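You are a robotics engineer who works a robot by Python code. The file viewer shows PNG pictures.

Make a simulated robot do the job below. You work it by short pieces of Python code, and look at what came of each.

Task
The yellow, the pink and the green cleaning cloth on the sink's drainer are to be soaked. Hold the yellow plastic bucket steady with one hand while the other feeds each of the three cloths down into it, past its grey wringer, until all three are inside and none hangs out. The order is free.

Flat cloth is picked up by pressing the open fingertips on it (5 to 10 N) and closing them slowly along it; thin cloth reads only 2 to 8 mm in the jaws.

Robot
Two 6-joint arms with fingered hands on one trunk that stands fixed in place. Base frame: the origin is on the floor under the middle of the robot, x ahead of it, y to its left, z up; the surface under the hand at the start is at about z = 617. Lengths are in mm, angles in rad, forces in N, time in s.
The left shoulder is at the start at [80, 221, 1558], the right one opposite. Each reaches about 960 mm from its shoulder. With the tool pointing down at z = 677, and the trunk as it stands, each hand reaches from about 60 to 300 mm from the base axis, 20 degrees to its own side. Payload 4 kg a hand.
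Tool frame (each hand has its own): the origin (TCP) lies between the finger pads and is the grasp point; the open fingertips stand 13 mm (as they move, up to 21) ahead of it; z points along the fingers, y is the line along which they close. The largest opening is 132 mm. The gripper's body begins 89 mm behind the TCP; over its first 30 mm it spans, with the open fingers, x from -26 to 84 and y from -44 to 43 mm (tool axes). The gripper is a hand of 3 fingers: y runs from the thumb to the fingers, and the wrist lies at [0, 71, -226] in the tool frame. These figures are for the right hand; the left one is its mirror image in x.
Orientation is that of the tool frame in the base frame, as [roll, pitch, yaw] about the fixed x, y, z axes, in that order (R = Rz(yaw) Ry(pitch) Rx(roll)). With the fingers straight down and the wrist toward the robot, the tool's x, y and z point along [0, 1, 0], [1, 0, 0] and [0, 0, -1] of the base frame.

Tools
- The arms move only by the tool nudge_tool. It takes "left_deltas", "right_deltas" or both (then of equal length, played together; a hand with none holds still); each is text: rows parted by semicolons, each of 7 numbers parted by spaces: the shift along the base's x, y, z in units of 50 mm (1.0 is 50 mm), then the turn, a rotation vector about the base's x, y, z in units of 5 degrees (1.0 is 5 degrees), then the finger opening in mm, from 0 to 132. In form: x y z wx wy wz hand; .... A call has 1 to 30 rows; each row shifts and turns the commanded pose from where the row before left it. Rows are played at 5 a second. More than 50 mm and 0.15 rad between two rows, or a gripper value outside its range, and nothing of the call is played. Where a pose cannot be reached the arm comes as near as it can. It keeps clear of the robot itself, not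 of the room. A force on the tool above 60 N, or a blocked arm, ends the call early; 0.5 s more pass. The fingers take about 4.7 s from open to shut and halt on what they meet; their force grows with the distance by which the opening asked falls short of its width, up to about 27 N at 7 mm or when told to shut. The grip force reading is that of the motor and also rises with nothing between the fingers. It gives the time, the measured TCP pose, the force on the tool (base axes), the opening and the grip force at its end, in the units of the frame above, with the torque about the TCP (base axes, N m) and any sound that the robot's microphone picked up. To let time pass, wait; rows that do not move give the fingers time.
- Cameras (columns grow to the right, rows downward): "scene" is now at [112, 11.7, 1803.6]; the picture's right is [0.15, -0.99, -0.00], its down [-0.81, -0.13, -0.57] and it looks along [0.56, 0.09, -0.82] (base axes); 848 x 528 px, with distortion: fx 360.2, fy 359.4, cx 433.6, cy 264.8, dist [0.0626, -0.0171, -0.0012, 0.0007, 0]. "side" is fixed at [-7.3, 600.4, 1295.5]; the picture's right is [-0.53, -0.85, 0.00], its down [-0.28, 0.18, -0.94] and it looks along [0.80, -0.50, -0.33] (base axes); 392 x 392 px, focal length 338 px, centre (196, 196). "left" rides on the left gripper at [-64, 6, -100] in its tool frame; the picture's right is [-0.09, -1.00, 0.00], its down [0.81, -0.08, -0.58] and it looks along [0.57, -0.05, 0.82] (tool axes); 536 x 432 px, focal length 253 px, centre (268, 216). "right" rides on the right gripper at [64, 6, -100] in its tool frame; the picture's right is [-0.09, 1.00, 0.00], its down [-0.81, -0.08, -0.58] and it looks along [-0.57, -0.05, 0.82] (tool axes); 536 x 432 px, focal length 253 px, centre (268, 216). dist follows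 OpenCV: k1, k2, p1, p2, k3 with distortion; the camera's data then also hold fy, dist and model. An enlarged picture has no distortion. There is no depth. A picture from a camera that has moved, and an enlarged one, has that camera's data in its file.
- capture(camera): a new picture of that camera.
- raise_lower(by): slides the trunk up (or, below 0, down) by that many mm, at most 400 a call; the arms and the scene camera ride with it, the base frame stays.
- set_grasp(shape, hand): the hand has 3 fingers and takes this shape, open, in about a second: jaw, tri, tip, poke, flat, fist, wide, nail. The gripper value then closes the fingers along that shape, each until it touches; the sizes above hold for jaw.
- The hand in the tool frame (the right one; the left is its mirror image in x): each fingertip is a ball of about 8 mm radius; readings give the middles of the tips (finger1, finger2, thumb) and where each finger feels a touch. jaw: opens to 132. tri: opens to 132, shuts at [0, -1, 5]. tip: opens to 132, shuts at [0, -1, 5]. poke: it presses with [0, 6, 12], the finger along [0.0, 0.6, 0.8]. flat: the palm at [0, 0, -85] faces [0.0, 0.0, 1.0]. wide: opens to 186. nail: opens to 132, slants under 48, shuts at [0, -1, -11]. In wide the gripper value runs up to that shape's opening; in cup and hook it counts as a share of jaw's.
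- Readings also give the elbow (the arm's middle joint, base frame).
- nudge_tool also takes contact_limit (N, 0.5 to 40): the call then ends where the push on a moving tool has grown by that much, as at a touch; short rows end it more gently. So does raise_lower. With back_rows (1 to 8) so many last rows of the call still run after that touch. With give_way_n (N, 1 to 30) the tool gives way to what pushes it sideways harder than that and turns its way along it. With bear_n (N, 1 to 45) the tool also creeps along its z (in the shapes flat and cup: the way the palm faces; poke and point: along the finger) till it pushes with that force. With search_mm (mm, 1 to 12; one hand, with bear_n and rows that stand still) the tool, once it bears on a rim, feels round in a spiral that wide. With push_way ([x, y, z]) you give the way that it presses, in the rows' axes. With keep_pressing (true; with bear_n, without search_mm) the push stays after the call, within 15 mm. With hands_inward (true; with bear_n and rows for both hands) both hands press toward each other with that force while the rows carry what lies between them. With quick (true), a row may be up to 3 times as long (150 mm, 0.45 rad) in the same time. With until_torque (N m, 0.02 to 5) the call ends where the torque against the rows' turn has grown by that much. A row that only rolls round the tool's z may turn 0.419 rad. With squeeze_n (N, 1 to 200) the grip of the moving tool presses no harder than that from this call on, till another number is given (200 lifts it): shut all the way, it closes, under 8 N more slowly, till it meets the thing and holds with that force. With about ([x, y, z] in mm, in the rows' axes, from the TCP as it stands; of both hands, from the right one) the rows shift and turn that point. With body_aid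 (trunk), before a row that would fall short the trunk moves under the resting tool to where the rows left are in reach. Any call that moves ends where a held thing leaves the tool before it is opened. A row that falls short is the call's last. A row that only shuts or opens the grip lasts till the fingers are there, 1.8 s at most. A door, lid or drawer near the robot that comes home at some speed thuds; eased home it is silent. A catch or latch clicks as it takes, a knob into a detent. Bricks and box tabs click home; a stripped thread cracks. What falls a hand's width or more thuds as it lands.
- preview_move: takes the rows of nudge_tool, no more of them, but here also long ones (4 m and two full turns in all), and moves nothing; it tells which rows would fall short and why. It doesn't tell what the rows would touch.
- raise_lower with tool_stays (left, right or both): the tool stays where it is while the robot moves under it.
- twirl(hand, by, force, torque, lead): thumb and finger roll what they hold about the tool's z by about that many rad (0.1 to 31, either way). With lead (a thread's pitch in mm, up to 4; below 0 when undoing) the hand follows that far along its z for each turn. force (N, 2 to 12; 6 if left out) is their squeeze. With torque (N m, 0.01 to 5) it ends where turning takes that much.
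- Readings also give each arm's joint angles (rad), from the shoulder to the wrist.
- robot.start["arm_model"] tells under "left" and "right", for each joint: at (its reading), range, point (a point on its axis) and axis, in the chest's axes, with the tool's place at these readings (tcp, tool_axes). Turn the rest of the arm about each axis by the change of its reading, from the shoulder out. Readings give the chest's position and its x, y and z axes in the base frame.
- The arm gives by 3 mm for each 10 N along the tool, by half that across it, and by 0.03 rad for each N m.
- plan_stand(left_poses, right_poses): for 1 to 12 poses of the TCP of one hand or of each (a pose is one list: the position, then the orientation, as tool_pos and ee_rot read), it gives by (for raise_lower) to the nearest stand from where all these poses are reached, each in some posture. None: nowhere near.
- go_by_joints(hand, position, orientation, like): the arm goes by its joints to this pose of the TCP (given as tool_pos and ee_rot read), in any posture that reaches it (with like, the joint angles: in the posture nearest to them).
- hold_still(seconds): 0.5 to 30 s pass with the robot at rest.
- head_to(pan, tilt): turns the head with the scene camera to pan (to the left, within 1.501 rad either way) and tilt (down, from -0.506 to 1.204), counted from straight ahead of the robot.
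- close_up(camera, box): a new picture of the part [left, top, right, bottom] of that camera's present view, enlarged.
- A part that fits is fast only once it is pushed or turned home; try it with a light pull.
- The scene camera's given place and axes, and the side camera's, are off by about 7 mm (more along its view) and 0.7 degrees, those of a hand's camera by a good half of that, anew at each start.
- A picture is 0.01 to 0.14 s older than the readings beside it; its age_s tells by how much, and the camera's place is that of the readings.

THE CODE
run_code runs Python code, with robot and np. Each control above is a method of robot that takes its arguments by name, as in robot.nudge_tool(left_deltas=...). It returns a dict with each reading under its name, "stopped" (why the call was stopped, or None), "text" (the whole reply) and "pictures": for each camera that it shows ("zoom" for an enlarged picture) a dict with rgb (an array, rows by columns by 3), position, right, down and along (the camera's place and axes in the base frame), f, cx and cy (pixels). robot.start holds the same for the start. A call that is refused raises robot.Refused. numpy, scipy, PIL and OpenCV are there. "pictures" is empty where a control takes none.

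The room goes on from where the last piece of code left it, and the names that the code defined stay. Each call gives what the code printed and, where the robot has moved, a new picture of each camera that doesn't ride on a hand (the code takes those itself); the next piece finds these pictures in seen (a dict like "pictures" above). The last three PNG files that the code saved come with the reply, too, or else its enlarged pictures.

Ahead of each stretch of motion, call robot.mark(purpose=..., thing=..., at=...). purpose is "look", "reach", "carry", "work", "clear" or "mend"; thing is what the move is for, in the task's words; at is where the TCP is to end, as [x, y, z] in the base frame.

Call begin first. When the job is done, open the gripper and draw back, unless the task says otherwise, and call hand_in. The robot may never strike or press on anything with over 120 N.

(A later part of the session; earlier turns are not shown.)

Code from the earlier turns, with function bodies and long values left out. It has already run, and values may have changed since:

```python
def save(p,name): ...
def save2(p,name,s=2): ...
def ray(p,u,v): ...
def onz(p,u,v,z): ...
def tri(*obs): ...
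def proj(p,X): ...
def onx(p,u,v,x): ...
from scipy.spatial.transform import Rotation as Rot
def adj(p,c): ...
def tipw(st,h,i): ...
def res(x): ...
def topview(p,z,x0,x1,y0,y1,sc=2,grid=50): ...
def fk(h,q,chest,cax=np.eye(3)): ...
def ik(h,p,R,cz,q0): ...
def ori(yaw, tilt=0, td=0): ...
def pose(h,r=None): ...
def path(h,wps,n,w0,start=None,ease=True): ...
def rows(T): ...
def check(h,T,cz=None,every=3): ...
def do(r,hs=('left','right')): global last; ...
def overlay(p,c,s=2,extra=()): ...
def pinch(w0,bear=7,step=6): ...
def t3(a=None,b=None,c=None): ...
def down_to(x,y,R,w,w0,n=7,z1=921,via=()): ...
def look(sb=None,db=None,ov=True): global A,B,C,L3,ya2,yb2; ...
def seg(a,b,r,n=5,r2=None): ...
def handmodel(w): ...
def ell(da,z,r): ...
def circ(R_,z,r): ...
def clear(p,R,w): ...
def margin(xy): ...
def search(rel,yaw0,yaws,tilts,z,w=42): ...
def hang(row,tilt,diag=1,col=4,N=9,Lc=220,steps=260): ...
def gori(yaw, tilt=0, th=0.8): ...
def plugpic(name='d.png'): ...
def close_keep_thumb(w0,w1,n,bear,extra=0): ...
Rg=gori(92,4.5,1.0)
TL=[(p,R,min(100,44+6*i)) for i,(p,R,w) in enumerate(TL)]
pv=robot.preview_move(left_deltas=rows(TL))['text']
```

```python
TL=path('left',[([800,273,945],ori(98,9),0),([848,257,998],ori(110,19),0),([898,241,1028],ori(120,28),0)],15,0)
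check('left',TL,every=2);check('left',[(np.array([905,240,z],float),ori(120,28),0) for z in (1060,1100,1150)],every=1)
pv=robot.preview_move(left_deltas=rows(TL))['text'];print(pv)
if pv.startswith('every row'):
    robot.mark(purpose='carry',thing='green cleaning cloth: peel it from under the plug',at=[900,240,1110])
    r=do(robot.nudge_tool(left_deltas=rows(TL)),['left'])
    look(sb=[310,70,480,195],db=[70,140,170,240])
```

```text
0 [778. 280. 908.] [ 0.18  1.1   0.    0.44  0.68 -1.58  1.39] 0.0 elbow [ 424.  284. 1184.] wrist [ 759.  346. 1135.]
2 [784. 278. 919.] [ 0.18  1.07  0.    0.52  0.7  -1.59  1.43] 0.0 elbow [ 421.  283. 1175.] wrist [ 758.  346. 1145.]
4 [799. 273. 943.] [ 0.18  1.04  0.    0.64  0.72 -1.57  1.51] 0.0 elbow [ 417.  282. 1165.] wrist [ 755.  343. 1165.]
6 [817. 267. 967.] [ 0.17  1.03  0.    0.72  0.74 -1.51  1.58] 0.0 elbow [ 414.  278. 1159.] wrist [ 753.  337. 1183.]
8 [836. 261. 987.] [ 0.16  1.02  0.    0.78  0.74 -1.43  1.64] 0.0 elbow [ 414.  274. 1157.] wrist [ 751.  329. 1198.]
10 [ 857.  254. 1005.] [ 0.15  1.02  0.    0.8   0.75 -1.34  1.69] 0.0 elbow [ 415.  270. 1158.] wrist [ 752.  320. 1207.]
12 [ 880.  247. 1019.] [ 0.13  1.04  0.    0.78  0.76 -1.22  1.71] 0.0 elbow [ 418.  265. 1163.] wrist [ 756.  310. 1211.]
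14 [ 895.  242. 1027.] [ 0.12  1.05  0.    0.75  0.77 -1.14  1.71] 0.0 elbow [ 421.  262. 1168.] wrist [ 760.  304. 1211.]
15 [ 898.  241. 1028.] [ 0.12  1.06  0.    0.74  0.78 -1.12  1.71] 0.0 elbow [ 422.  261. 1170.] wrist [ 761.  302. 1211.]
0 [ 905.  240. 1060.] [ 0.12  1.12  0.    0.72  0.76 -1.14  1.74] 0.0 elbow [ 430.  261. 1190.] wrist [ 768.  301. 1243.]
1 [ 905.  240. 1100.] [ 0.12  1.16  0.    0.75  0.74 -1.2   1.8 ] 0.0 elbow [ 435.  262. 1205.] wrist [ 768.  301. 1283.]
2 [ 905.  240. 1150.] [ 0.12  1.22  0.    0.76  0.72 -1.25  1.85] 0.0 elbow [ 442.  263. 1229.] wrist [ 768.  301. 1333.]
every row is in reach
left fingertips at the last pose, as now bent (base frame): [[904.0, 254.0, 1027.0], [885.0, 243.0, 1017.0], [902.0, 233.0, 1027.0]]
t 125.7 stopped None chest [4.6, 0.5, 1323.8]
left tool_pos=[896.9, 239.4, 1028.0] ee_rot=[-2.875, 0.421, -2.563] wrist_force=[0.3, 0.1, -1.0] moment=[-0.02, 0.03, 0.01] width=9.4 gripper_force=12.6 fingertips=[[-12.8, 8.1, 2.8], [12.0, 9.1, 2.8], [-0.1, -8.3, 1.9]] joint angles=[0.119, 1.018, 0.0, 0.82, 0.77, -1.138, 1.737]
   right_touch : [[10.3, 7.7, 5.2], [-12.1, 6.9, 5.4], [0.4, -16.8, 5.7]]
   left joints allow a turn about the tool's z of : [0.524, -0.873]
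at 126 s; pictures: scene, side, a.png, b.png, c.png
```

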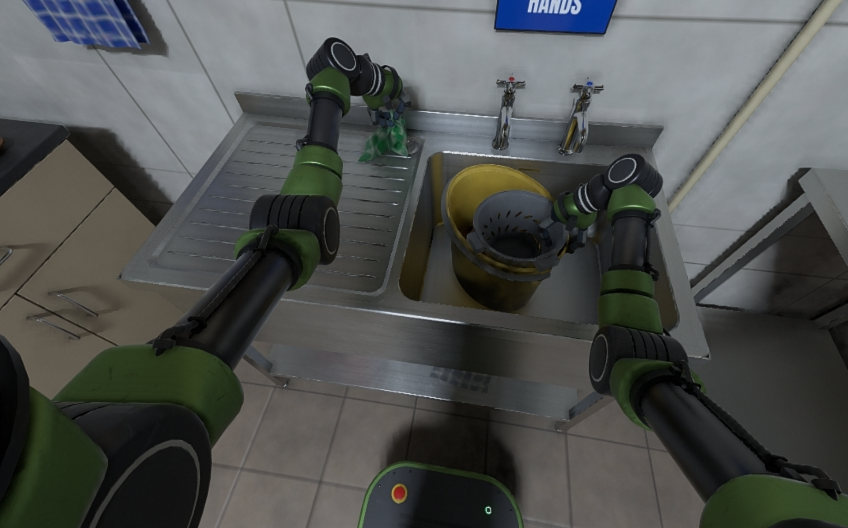

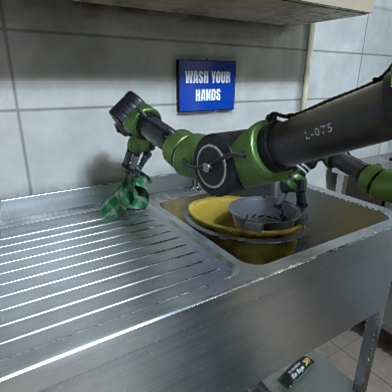

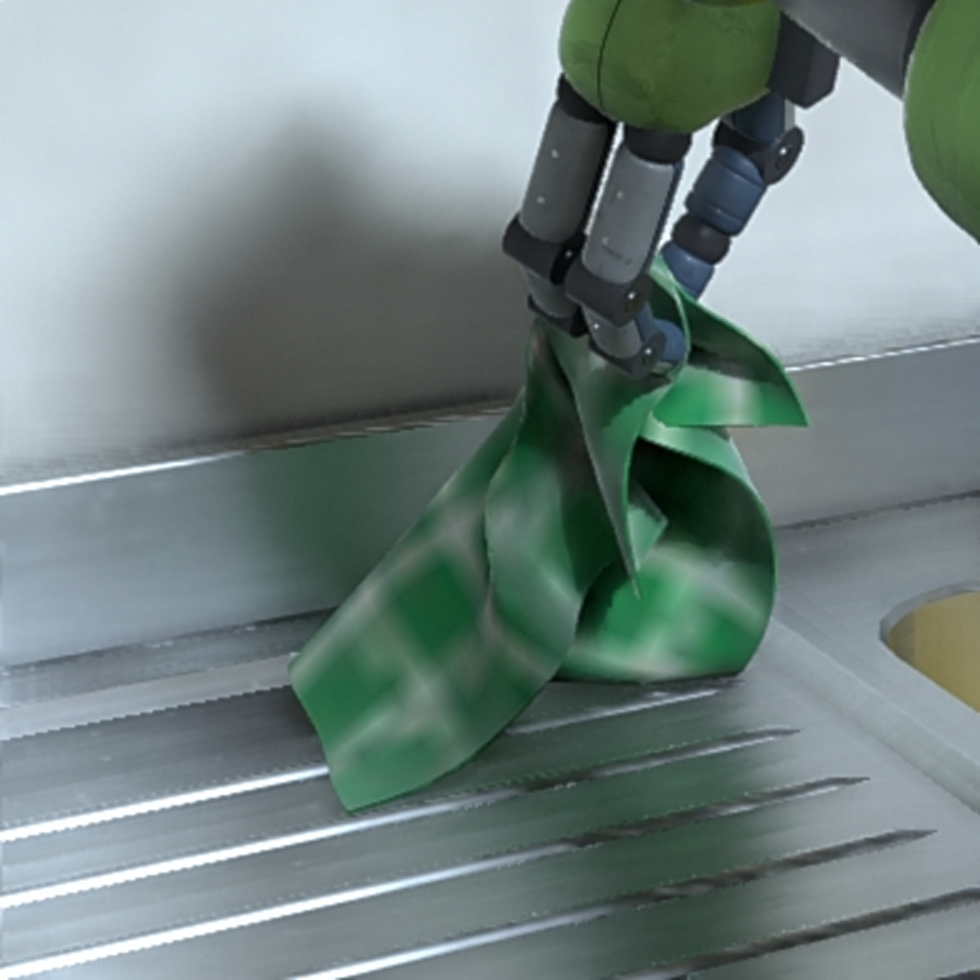

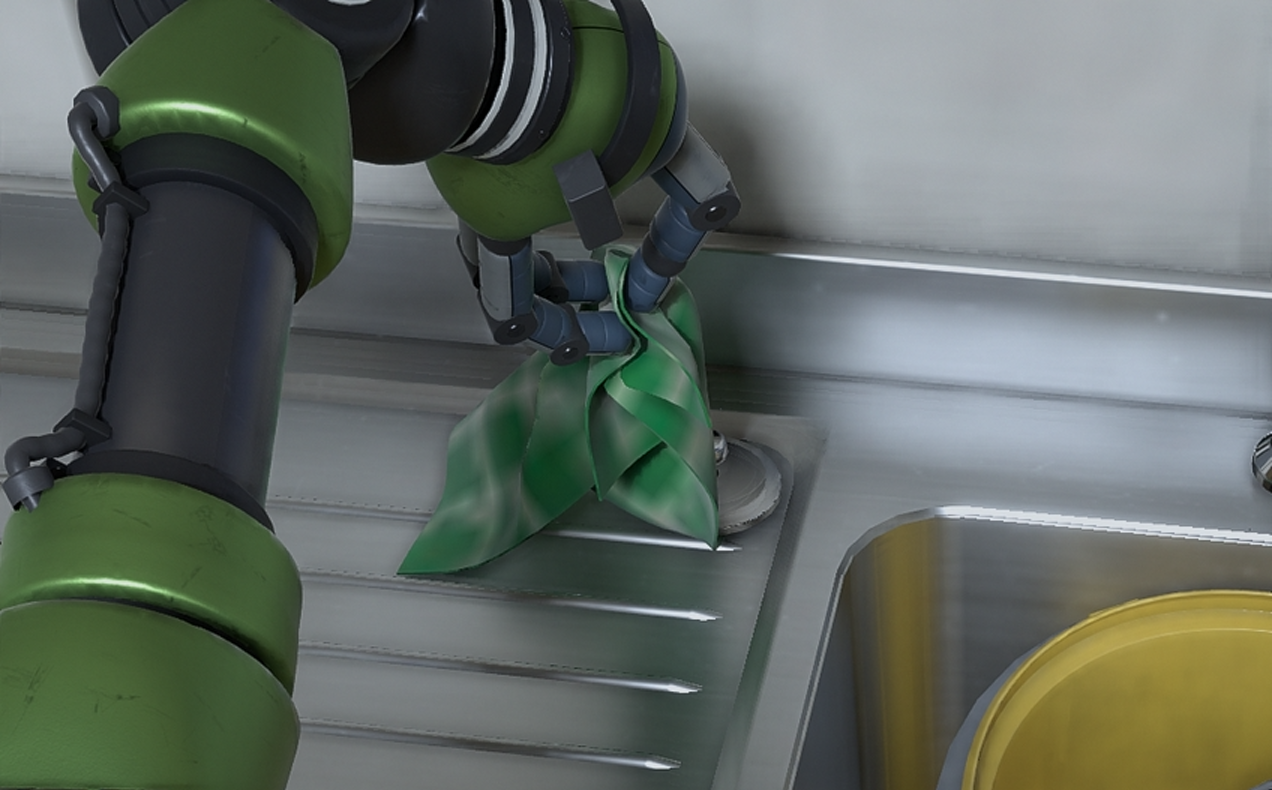

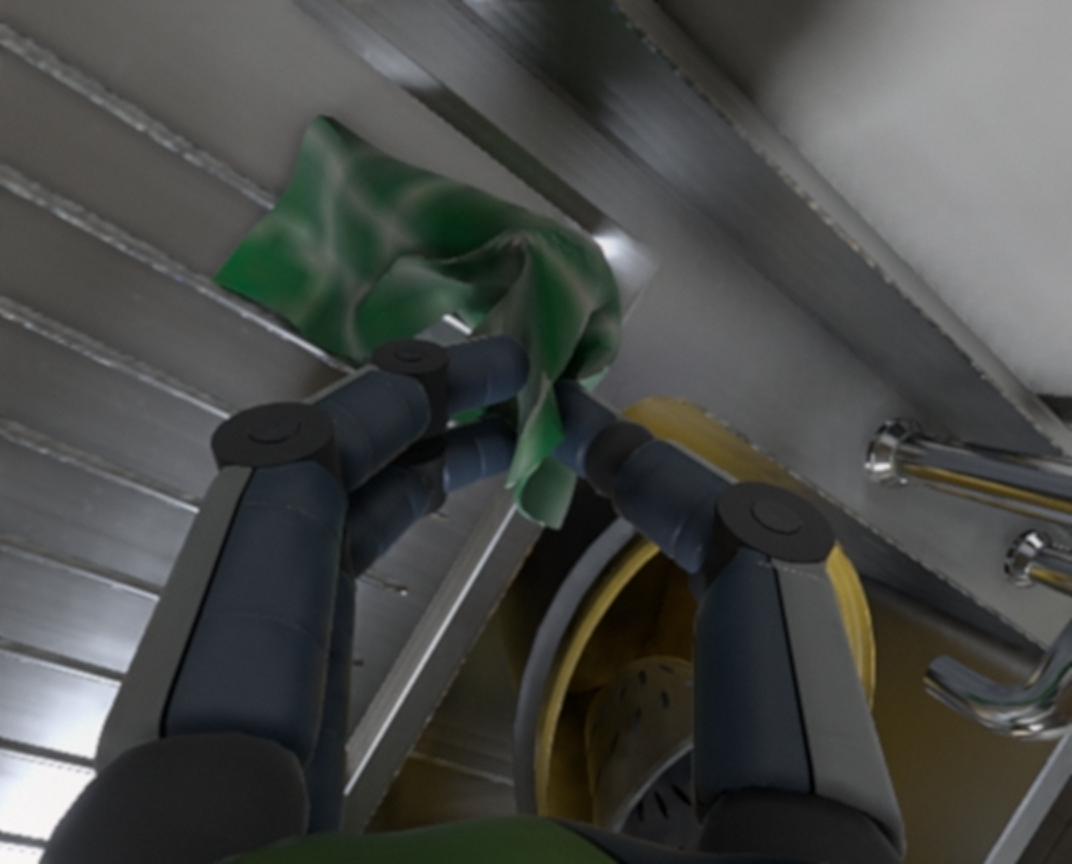

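```python
TL=path('left',[([904,240,1078],ori(120,28),0)],10,0)
r=do(robot.nudge_tool(left_deltas=rows(TL)),['left'])
look(sb=[340,70,470,180],db=[80,140,170,230])
```

```text
t 128.3 stopped None chest [4.7, 0.5, 1323.8]
left tool_pos=[904.4, 241.0, 1077.8] ee_rot=[-2.879, 0.42, -2.555] wrist_force=[-0.4, 0.9, -0.8] moment=[-0.01, -0.01, 0.02] width=9.3 gripper_force=13.2 fingertips=[[-12.8, 8.1, 2.8], [12.0, 9.1, 2.8], [-0.1, -8.3, 1.9]] joint angles=[0.119, 1.094, 0.0, 0.81, 0.745, -1.182, 1.792]
   right_touch : [[10.4, 8.4, 5.2], [-11.1, 7.1, 5.8], [0.3, -16.4, 5.7]]
   left joints allow a turn about the tool's z of : [0.349, -0.873]
at 128 s; pictures: scene, side, a.png, b.png, c.png
```

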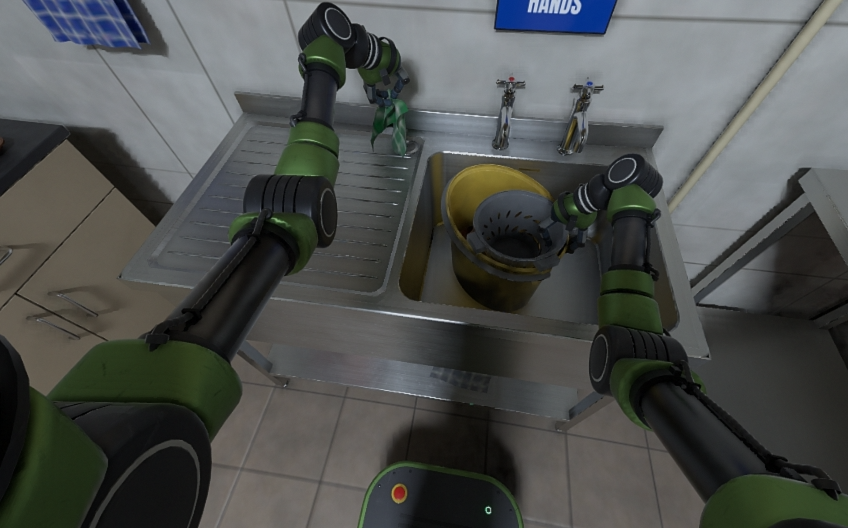

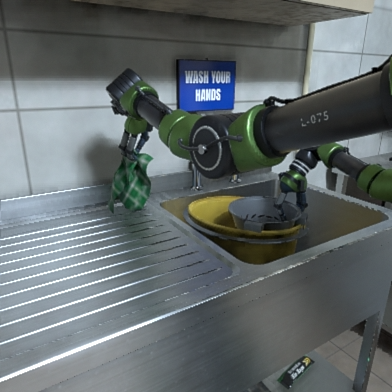

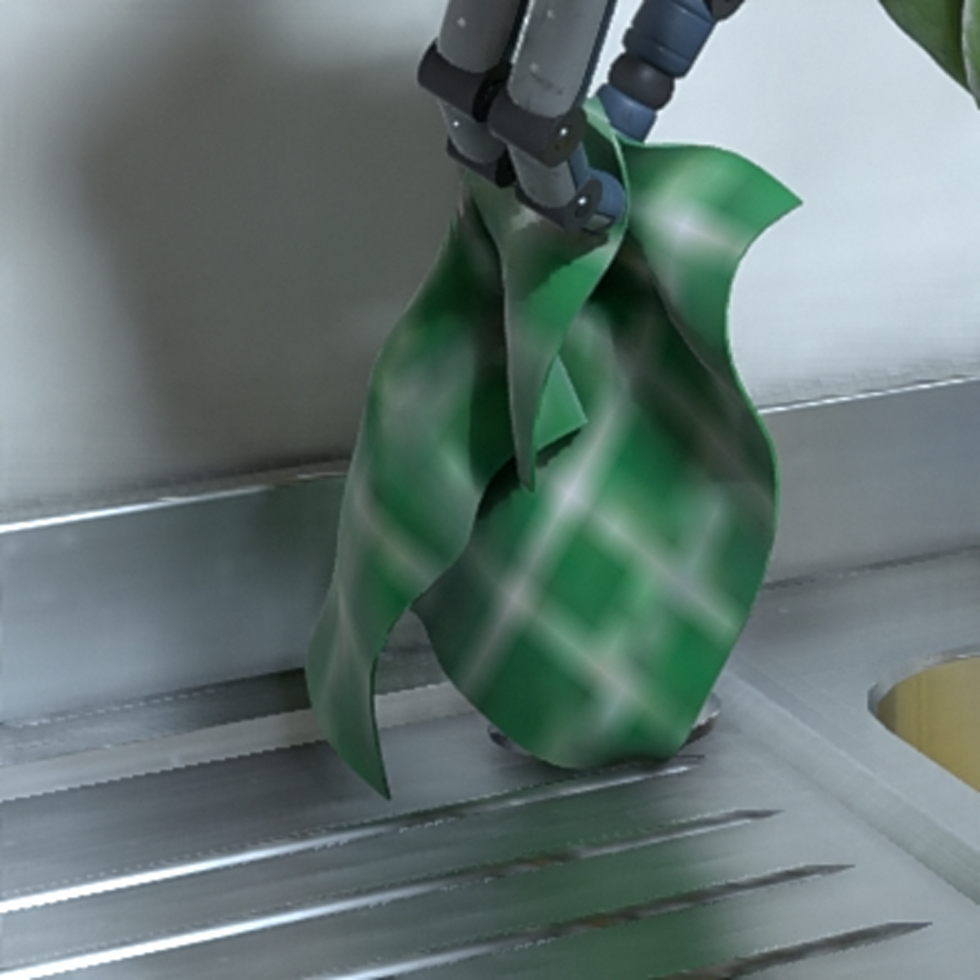

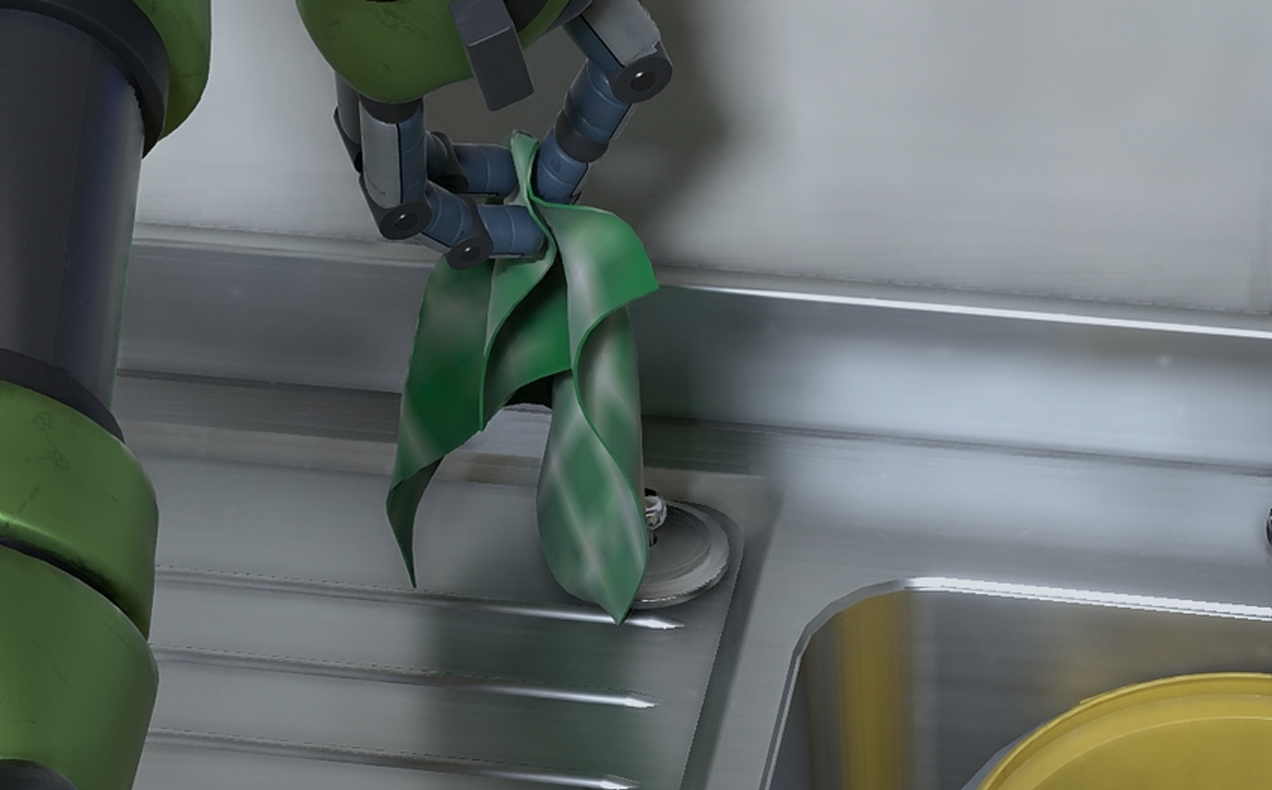

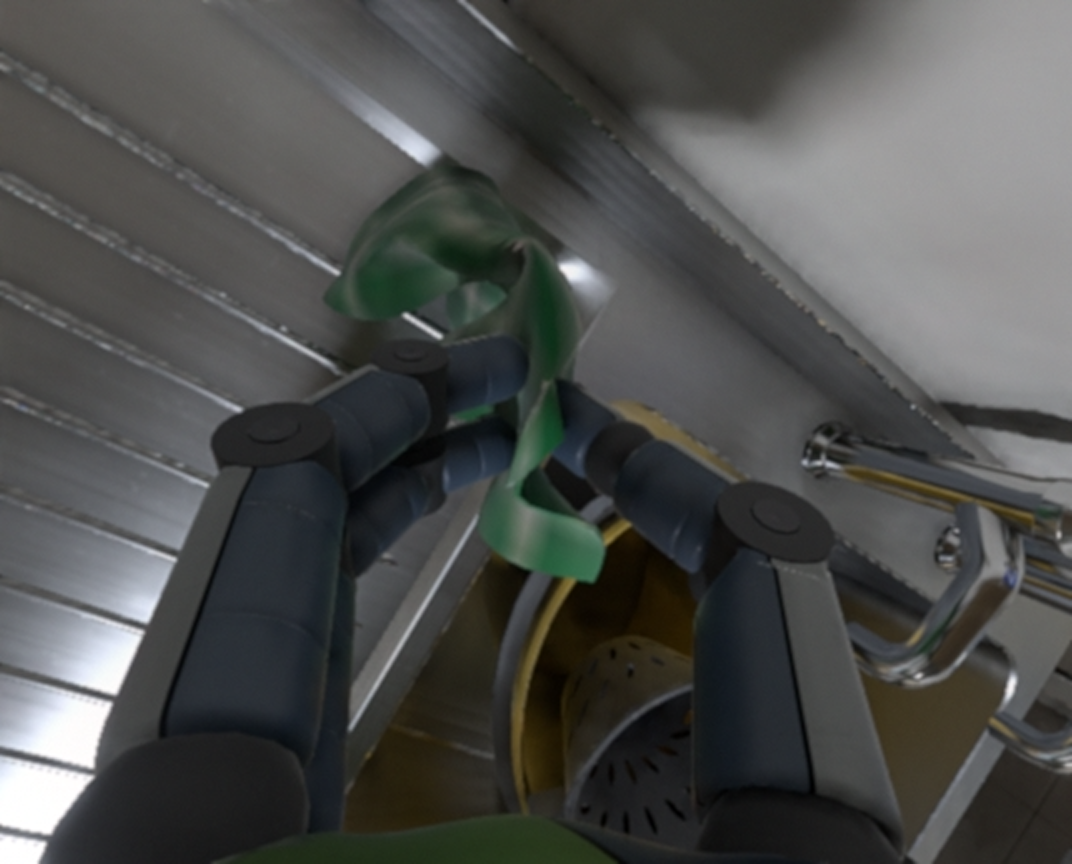

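```python
TL=path('left',[([900,241,1106],ori(120,28),0)],9,0,ease=False)
r=do(robot.nudge_tool(left_deltas=rows(TL)),['left'])
look(sb=[350,85,460,175],db=[90,155,165,230])
```

```text
t 131.7 stopped None chest [4.6, 0.4, 1323.8]
left tool_pos=[900.5, 241.6, 1104.1] ee_rot=[-2.887, 0.422, -2.569] wrist_force=[-0.6, -0.2, 0.2] moment=[-0.03, 0.04, -0.02] width=9.3 gripper_force=12.8 fingertips=[[-12.8, 8.1, 2.8], [12.0, 9.1, 2.8], [-0.1, -8.3, 1.9]] joint angles=[0.119, 1.108, 0.0, 0.867, 0.724, -1.244, 1.836]
   right_touch : [[9.9, 8.3, 4.9], [-11.0, 7.1, 4.6], [-0.2, -15.8, 5.7]]
   left joints allow a turn about the tool's z of : [0.524, -0.873]
at 132 s; pictures: scene, side, a.png, b.png, c.png
```

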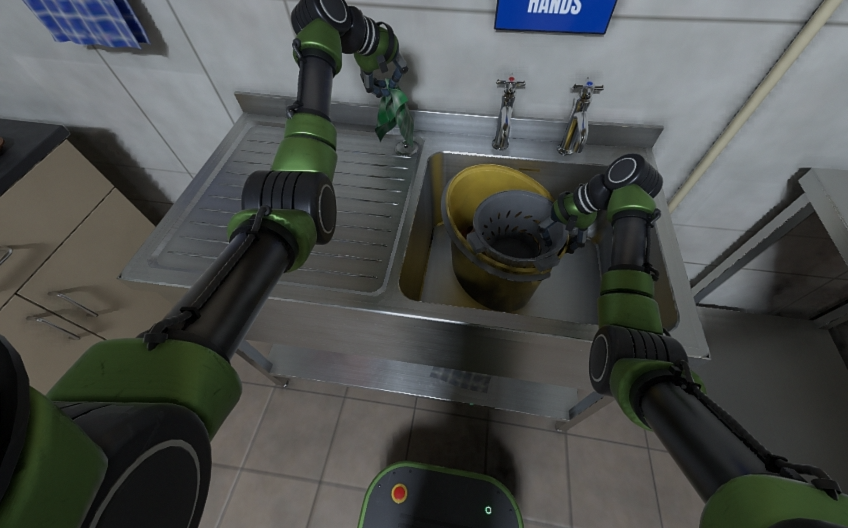

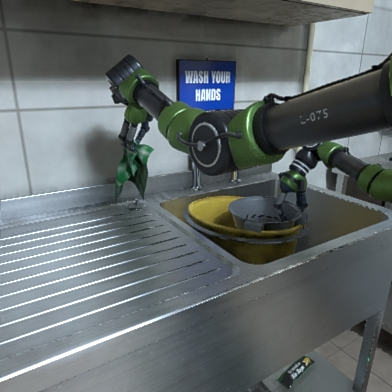

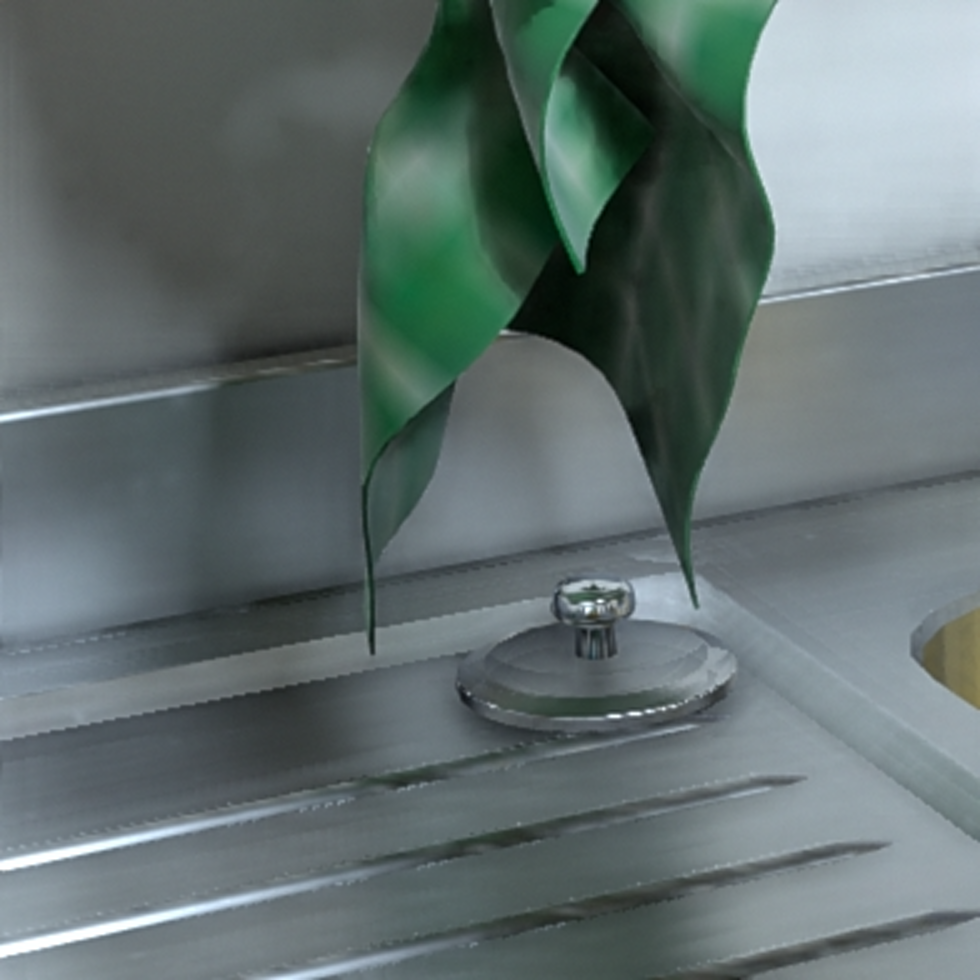

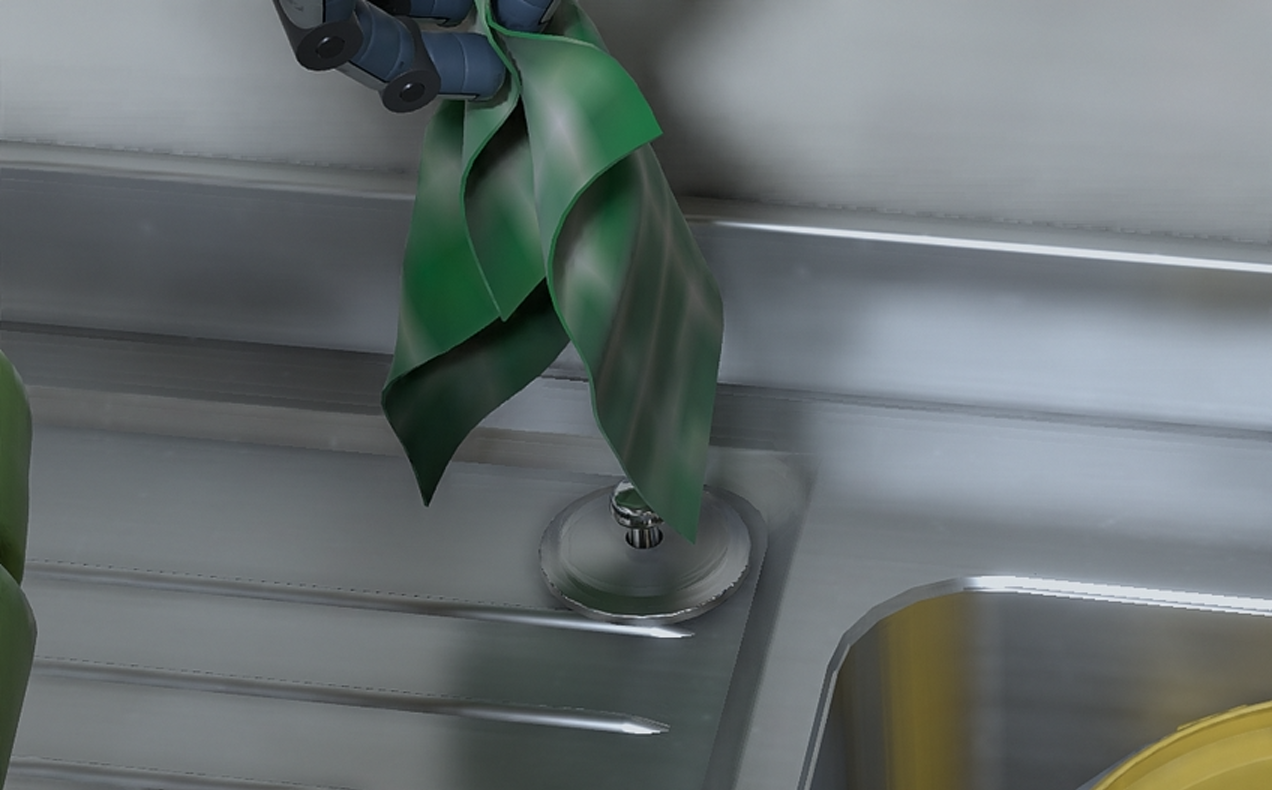

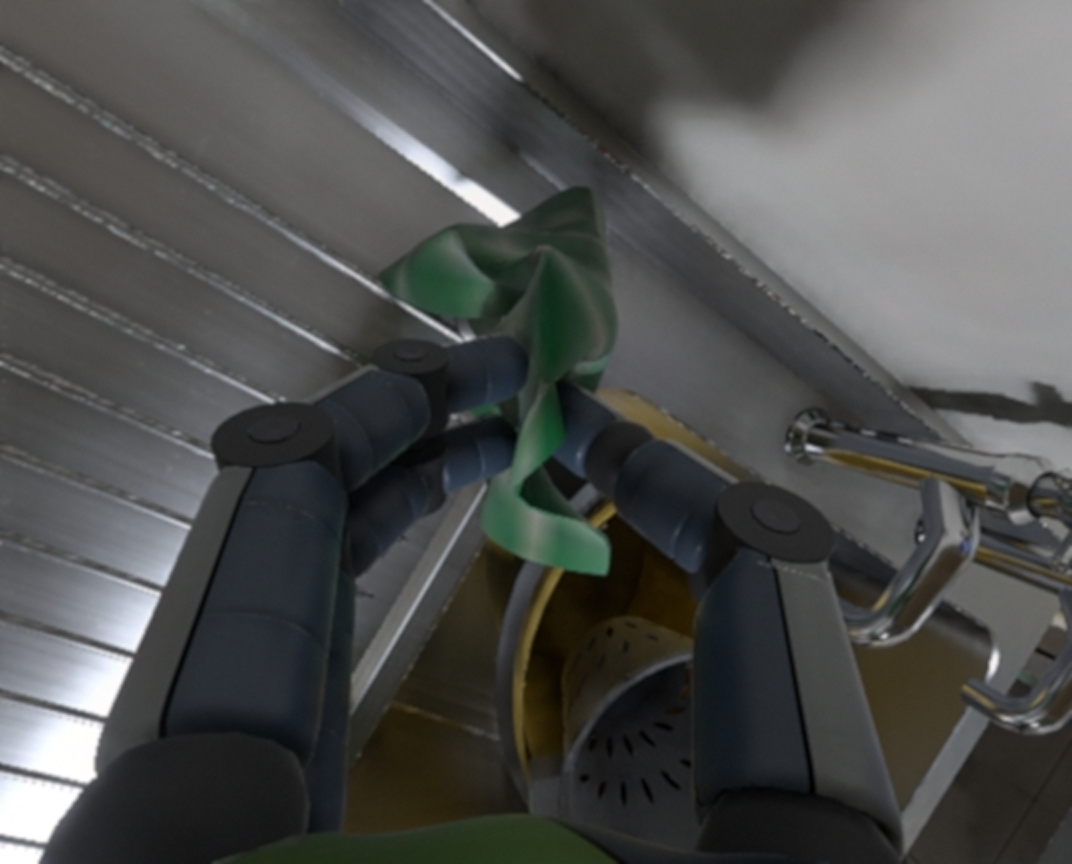

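```python
p,R=pose('left')
print('plug stem foot',t3((596,652),(644,538)),'start [965.6 222.1 903.8]')
F={'lowL':t3((373,654),(427,505),(378,282)),'lowR':t3((697,607),(694,543)),'c3':t3((582,272),(503,320)),'near':t3(None,(662,133),(608,577)),'far':t3((505,328),(570,345),(590,188)),'left':t3((366,485),(383,400)),'redge':t3((773,235),(555,290)),'right':t3((600,370),(722,310))}
for k,v in F.items(): print(k,v,(v[0]-p).round())
look()
```

```text
plug stem foot (array([951.9, 226.4, 903.1]), [0.5, 0.5]) start [965.6 222.1 903.8]
lowL (array([920.8, 292.6, 928.3]), [2.4, 6.4, 5.5]) [  20.   51. -176.]
lowR (array([935.2, 206.2, 916.3]), [0.4, 0.4]) [  35.  -35. -188.]
c3 (array([ 894.5,  247.1, 1017.7]), [1.0, 1.0]) [ -6.   6. -86.]
near (array([ 869.7,  192.3, 1094.7]), [0.2, 0.2]) [-31. -49.  -9.]
far (array([992.3, 238.1, 968.4]), [11.5, 24.9, 17.8]) [  92.   -4. -136.]
left (array([917.2, 293.4, 969.8]), [2.1, 2.1]) [  17.   52. -134.]
redge (array([ 864.9,  219.8, 1038.1]), [11.1, 11.1]) [-36. -22. -66.]
right (array([990.9, 205.5, 961.3]), [0.0, 0.0]) [  90.  -36. -143.]
at 134 s; pictures: a.png, b.png, c.png
```

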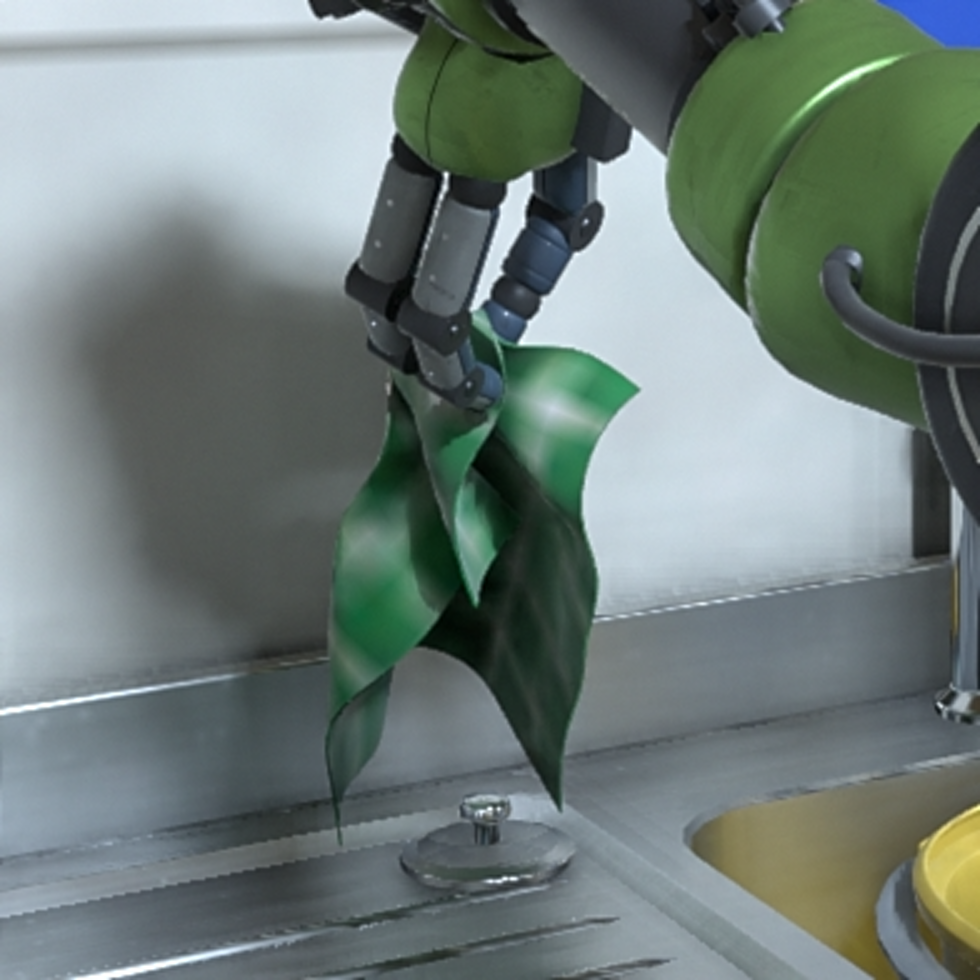

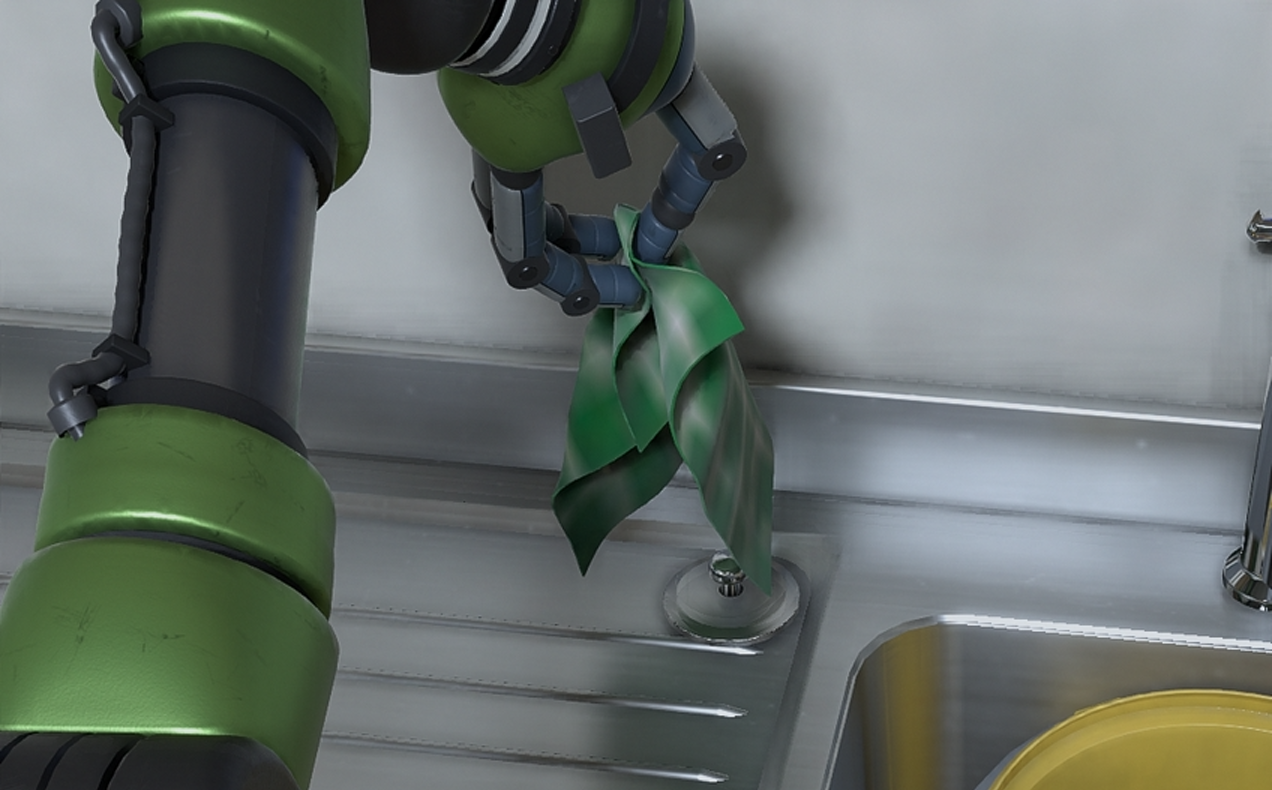

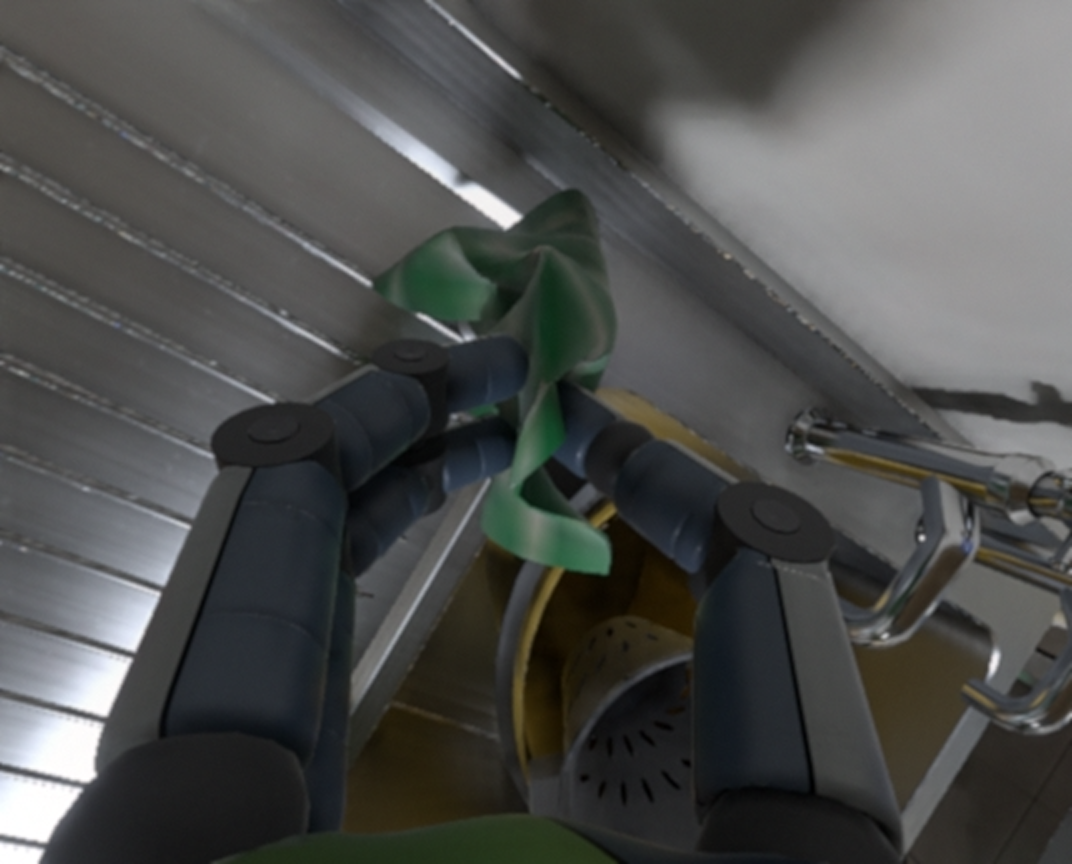

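```python
for uv in ((430,648),(395,660),(410,640),(440,630)): print(uv,t3(uv,None,(578,190)))
rel=np.array([(20,51,-176),(35,-35,-188),(100,15,-135),(75,-36,-135),(17,52,-134),(-6,6,-86),(-5,-35,-75),(-31,-49,-9)],float)
for yaw in (70,80,90,100,110,120):
    Q=Rot.from_euler('z',yaw-120,degrees=True).apply(rel)
    b=max((min(min(margin(q[:2]+[x,y]) for q in Q[:6]),min(np.hypot(q[0]+x-889,q[1]+y+38)-13 for q in list(Q[:4])+[(Q[2]+Q[3])/2])+8),x,y) for x in range(760,850,3) for y in range(-30,60,3))
    print(yaw,b,[round(margin(q[:2]+b[1:])) for q in Q])
```

```text
(430, 648) (array([1004.3,  231. ,  968.1]), [5.7, 5.7])
(395, 660) (array([1008.6,  236.8,  963.4]), [1.3, 1.3])
(410, 640) (array([1003.7,  235.3,  972.5]), [2.0, 2.0])
(440, 630) (array([1000. ,  230.3,  976.5]), [8.0, 8.0])
70 (np.float64(18.160433275036066), 829, 12) [25, 21, 18, 33, 23, 57, 19, 11]
80 (np.float64(15.890011931870344), 820, 3) [33, 16, 18, 37, 32, 46, 5, -9]
90 (16.155676325188956, 799, 24) [18, 17, 33, 37, 16, 47, 7, -7]
100 (np.float64(16.913414041350848), 793, 18) [20, 17, 32, 43, 18, 38, -1, -20]
110 (np.float64(19.67153788235882), 790, 12) [21, 20, 28, 51, 20, 30, -6, -30]
120 (22.12168936120602, 787, 6) [23, 22, 26, 57, 22, 22, -9, -37]
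at 134 s; pictures: none, as the robot has not moved
```

```python
Rin=ori(112,26,-5)
TL=path('left',[([848,190,1113],ori(118,27,-2),0),([798,60,1114],ori(113,26,-4),0),([790,13,1100],Rin,0),([790,12,1005],Rin,0)],23,0)
check('left',TL,every=4);print([min(clear(*t).values()) for t in TL])
pv=robot.preview_move(left_deltas=rows(TL))['text'];print(pv)
if pv.startswith('every row'):
    robot.mark(purpose='carry',thing='green cleaning cloth: feed it past the wringer',at=[822,22,885])
    r=do(robot.nudge_tool(left_deltas=rows(TL)),['left'])
    look()
```

```text
0 [ 900.  242. 1104.] [ 0.12  1.14  0.    0.8   0.73 -1.22  1.81] 0.0 elbow [ 433.  263. 1199.] wrist [ 764.  302. 1287.]
4 [ 866.  212. 1111.] [ 0.09  1.02  0.    1.07  0.69 -1.34  1.94] 0.0 elbow [ 418.  249. 1158.] wrist [ 732.  276. 1295.]
8 [ 829.  154. 1114.] [ 0.    0.93  0.    1.28  0.64 -1.41  2.05] 0.0 elbow [ 402.  221. 1127.] wrist [ 700.  222. 1300.]
12 [ 804.   84. 1114.] [-0.11  0.89  0.    1.36  0.58 -1.44  2.11] 0.0 elbow [ 393.  186. 1115.] wrist [ 680.  155. 1302.]
16 [ 790.   14. 1101.] [-0.22  0.87  0.    1.36  0.52 -1.39  2.16] 0.0 elbow [ 383.  152. 1109.] wrist [ 668.   87. 1290.]
20 [ 790.   12. 1042.] [-0.22  0.79  0.    1.33  0.53 -1.29  2.1 ] 0.0 elbow [ 365.  155. 1084.] wrist [ 668.   86. 1230.]
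23 [ 790.   12. 1005.] [-0.22  0.75  0.    1.3   0.54 -1.22  2.06] 0.0 elbow [ 355.  157. 1071.] wrist [ 668.   86. 1194.]
[223, 223, 221, 219, 216, 212, 207, 202, 191, 179, 168, 157, 148, 139, 131, 121, 114, 108, 100, 92, 85, 82, 81, 81]
every row is in reach
left fingertips at the last pose, as now bent (base frame): [[798.0, 23.0, 1006.0], [777.0, 15.0, 997.0], [793.0, 4.0, 1006.0]]
t 138.9 stopped None chest [4.8, -1.5, 1323.7]
left tool_pos=[787.6, 11.6, 1006.1] ee_rot=[-2.923, 0.395, -2.707] wrist_force=[-0.1, 0.7, -0.5] moment=[0.0, 0.01, -0.02] width=9.3 gripper_force=12.8 fingertips=[[-12.8, 8.1, 2.8], [12.0, 9.1, 2.8], [-0.1, -8.3, 1.9]] joint angles=[-0.227, 0.73, 0.0, 1.33, 0.536, -1.232, 2.079]
   right_touch : [[10.3, 8.3, 5.3], [-11.5, 6.9, 4.8], [-0.2, -15.6, 5.9]]
   left joints allow a turn about the tool's z of : [5.236, -0.698]
at 139 s; pictures: scene, side, a.png, b.png, c.png
```

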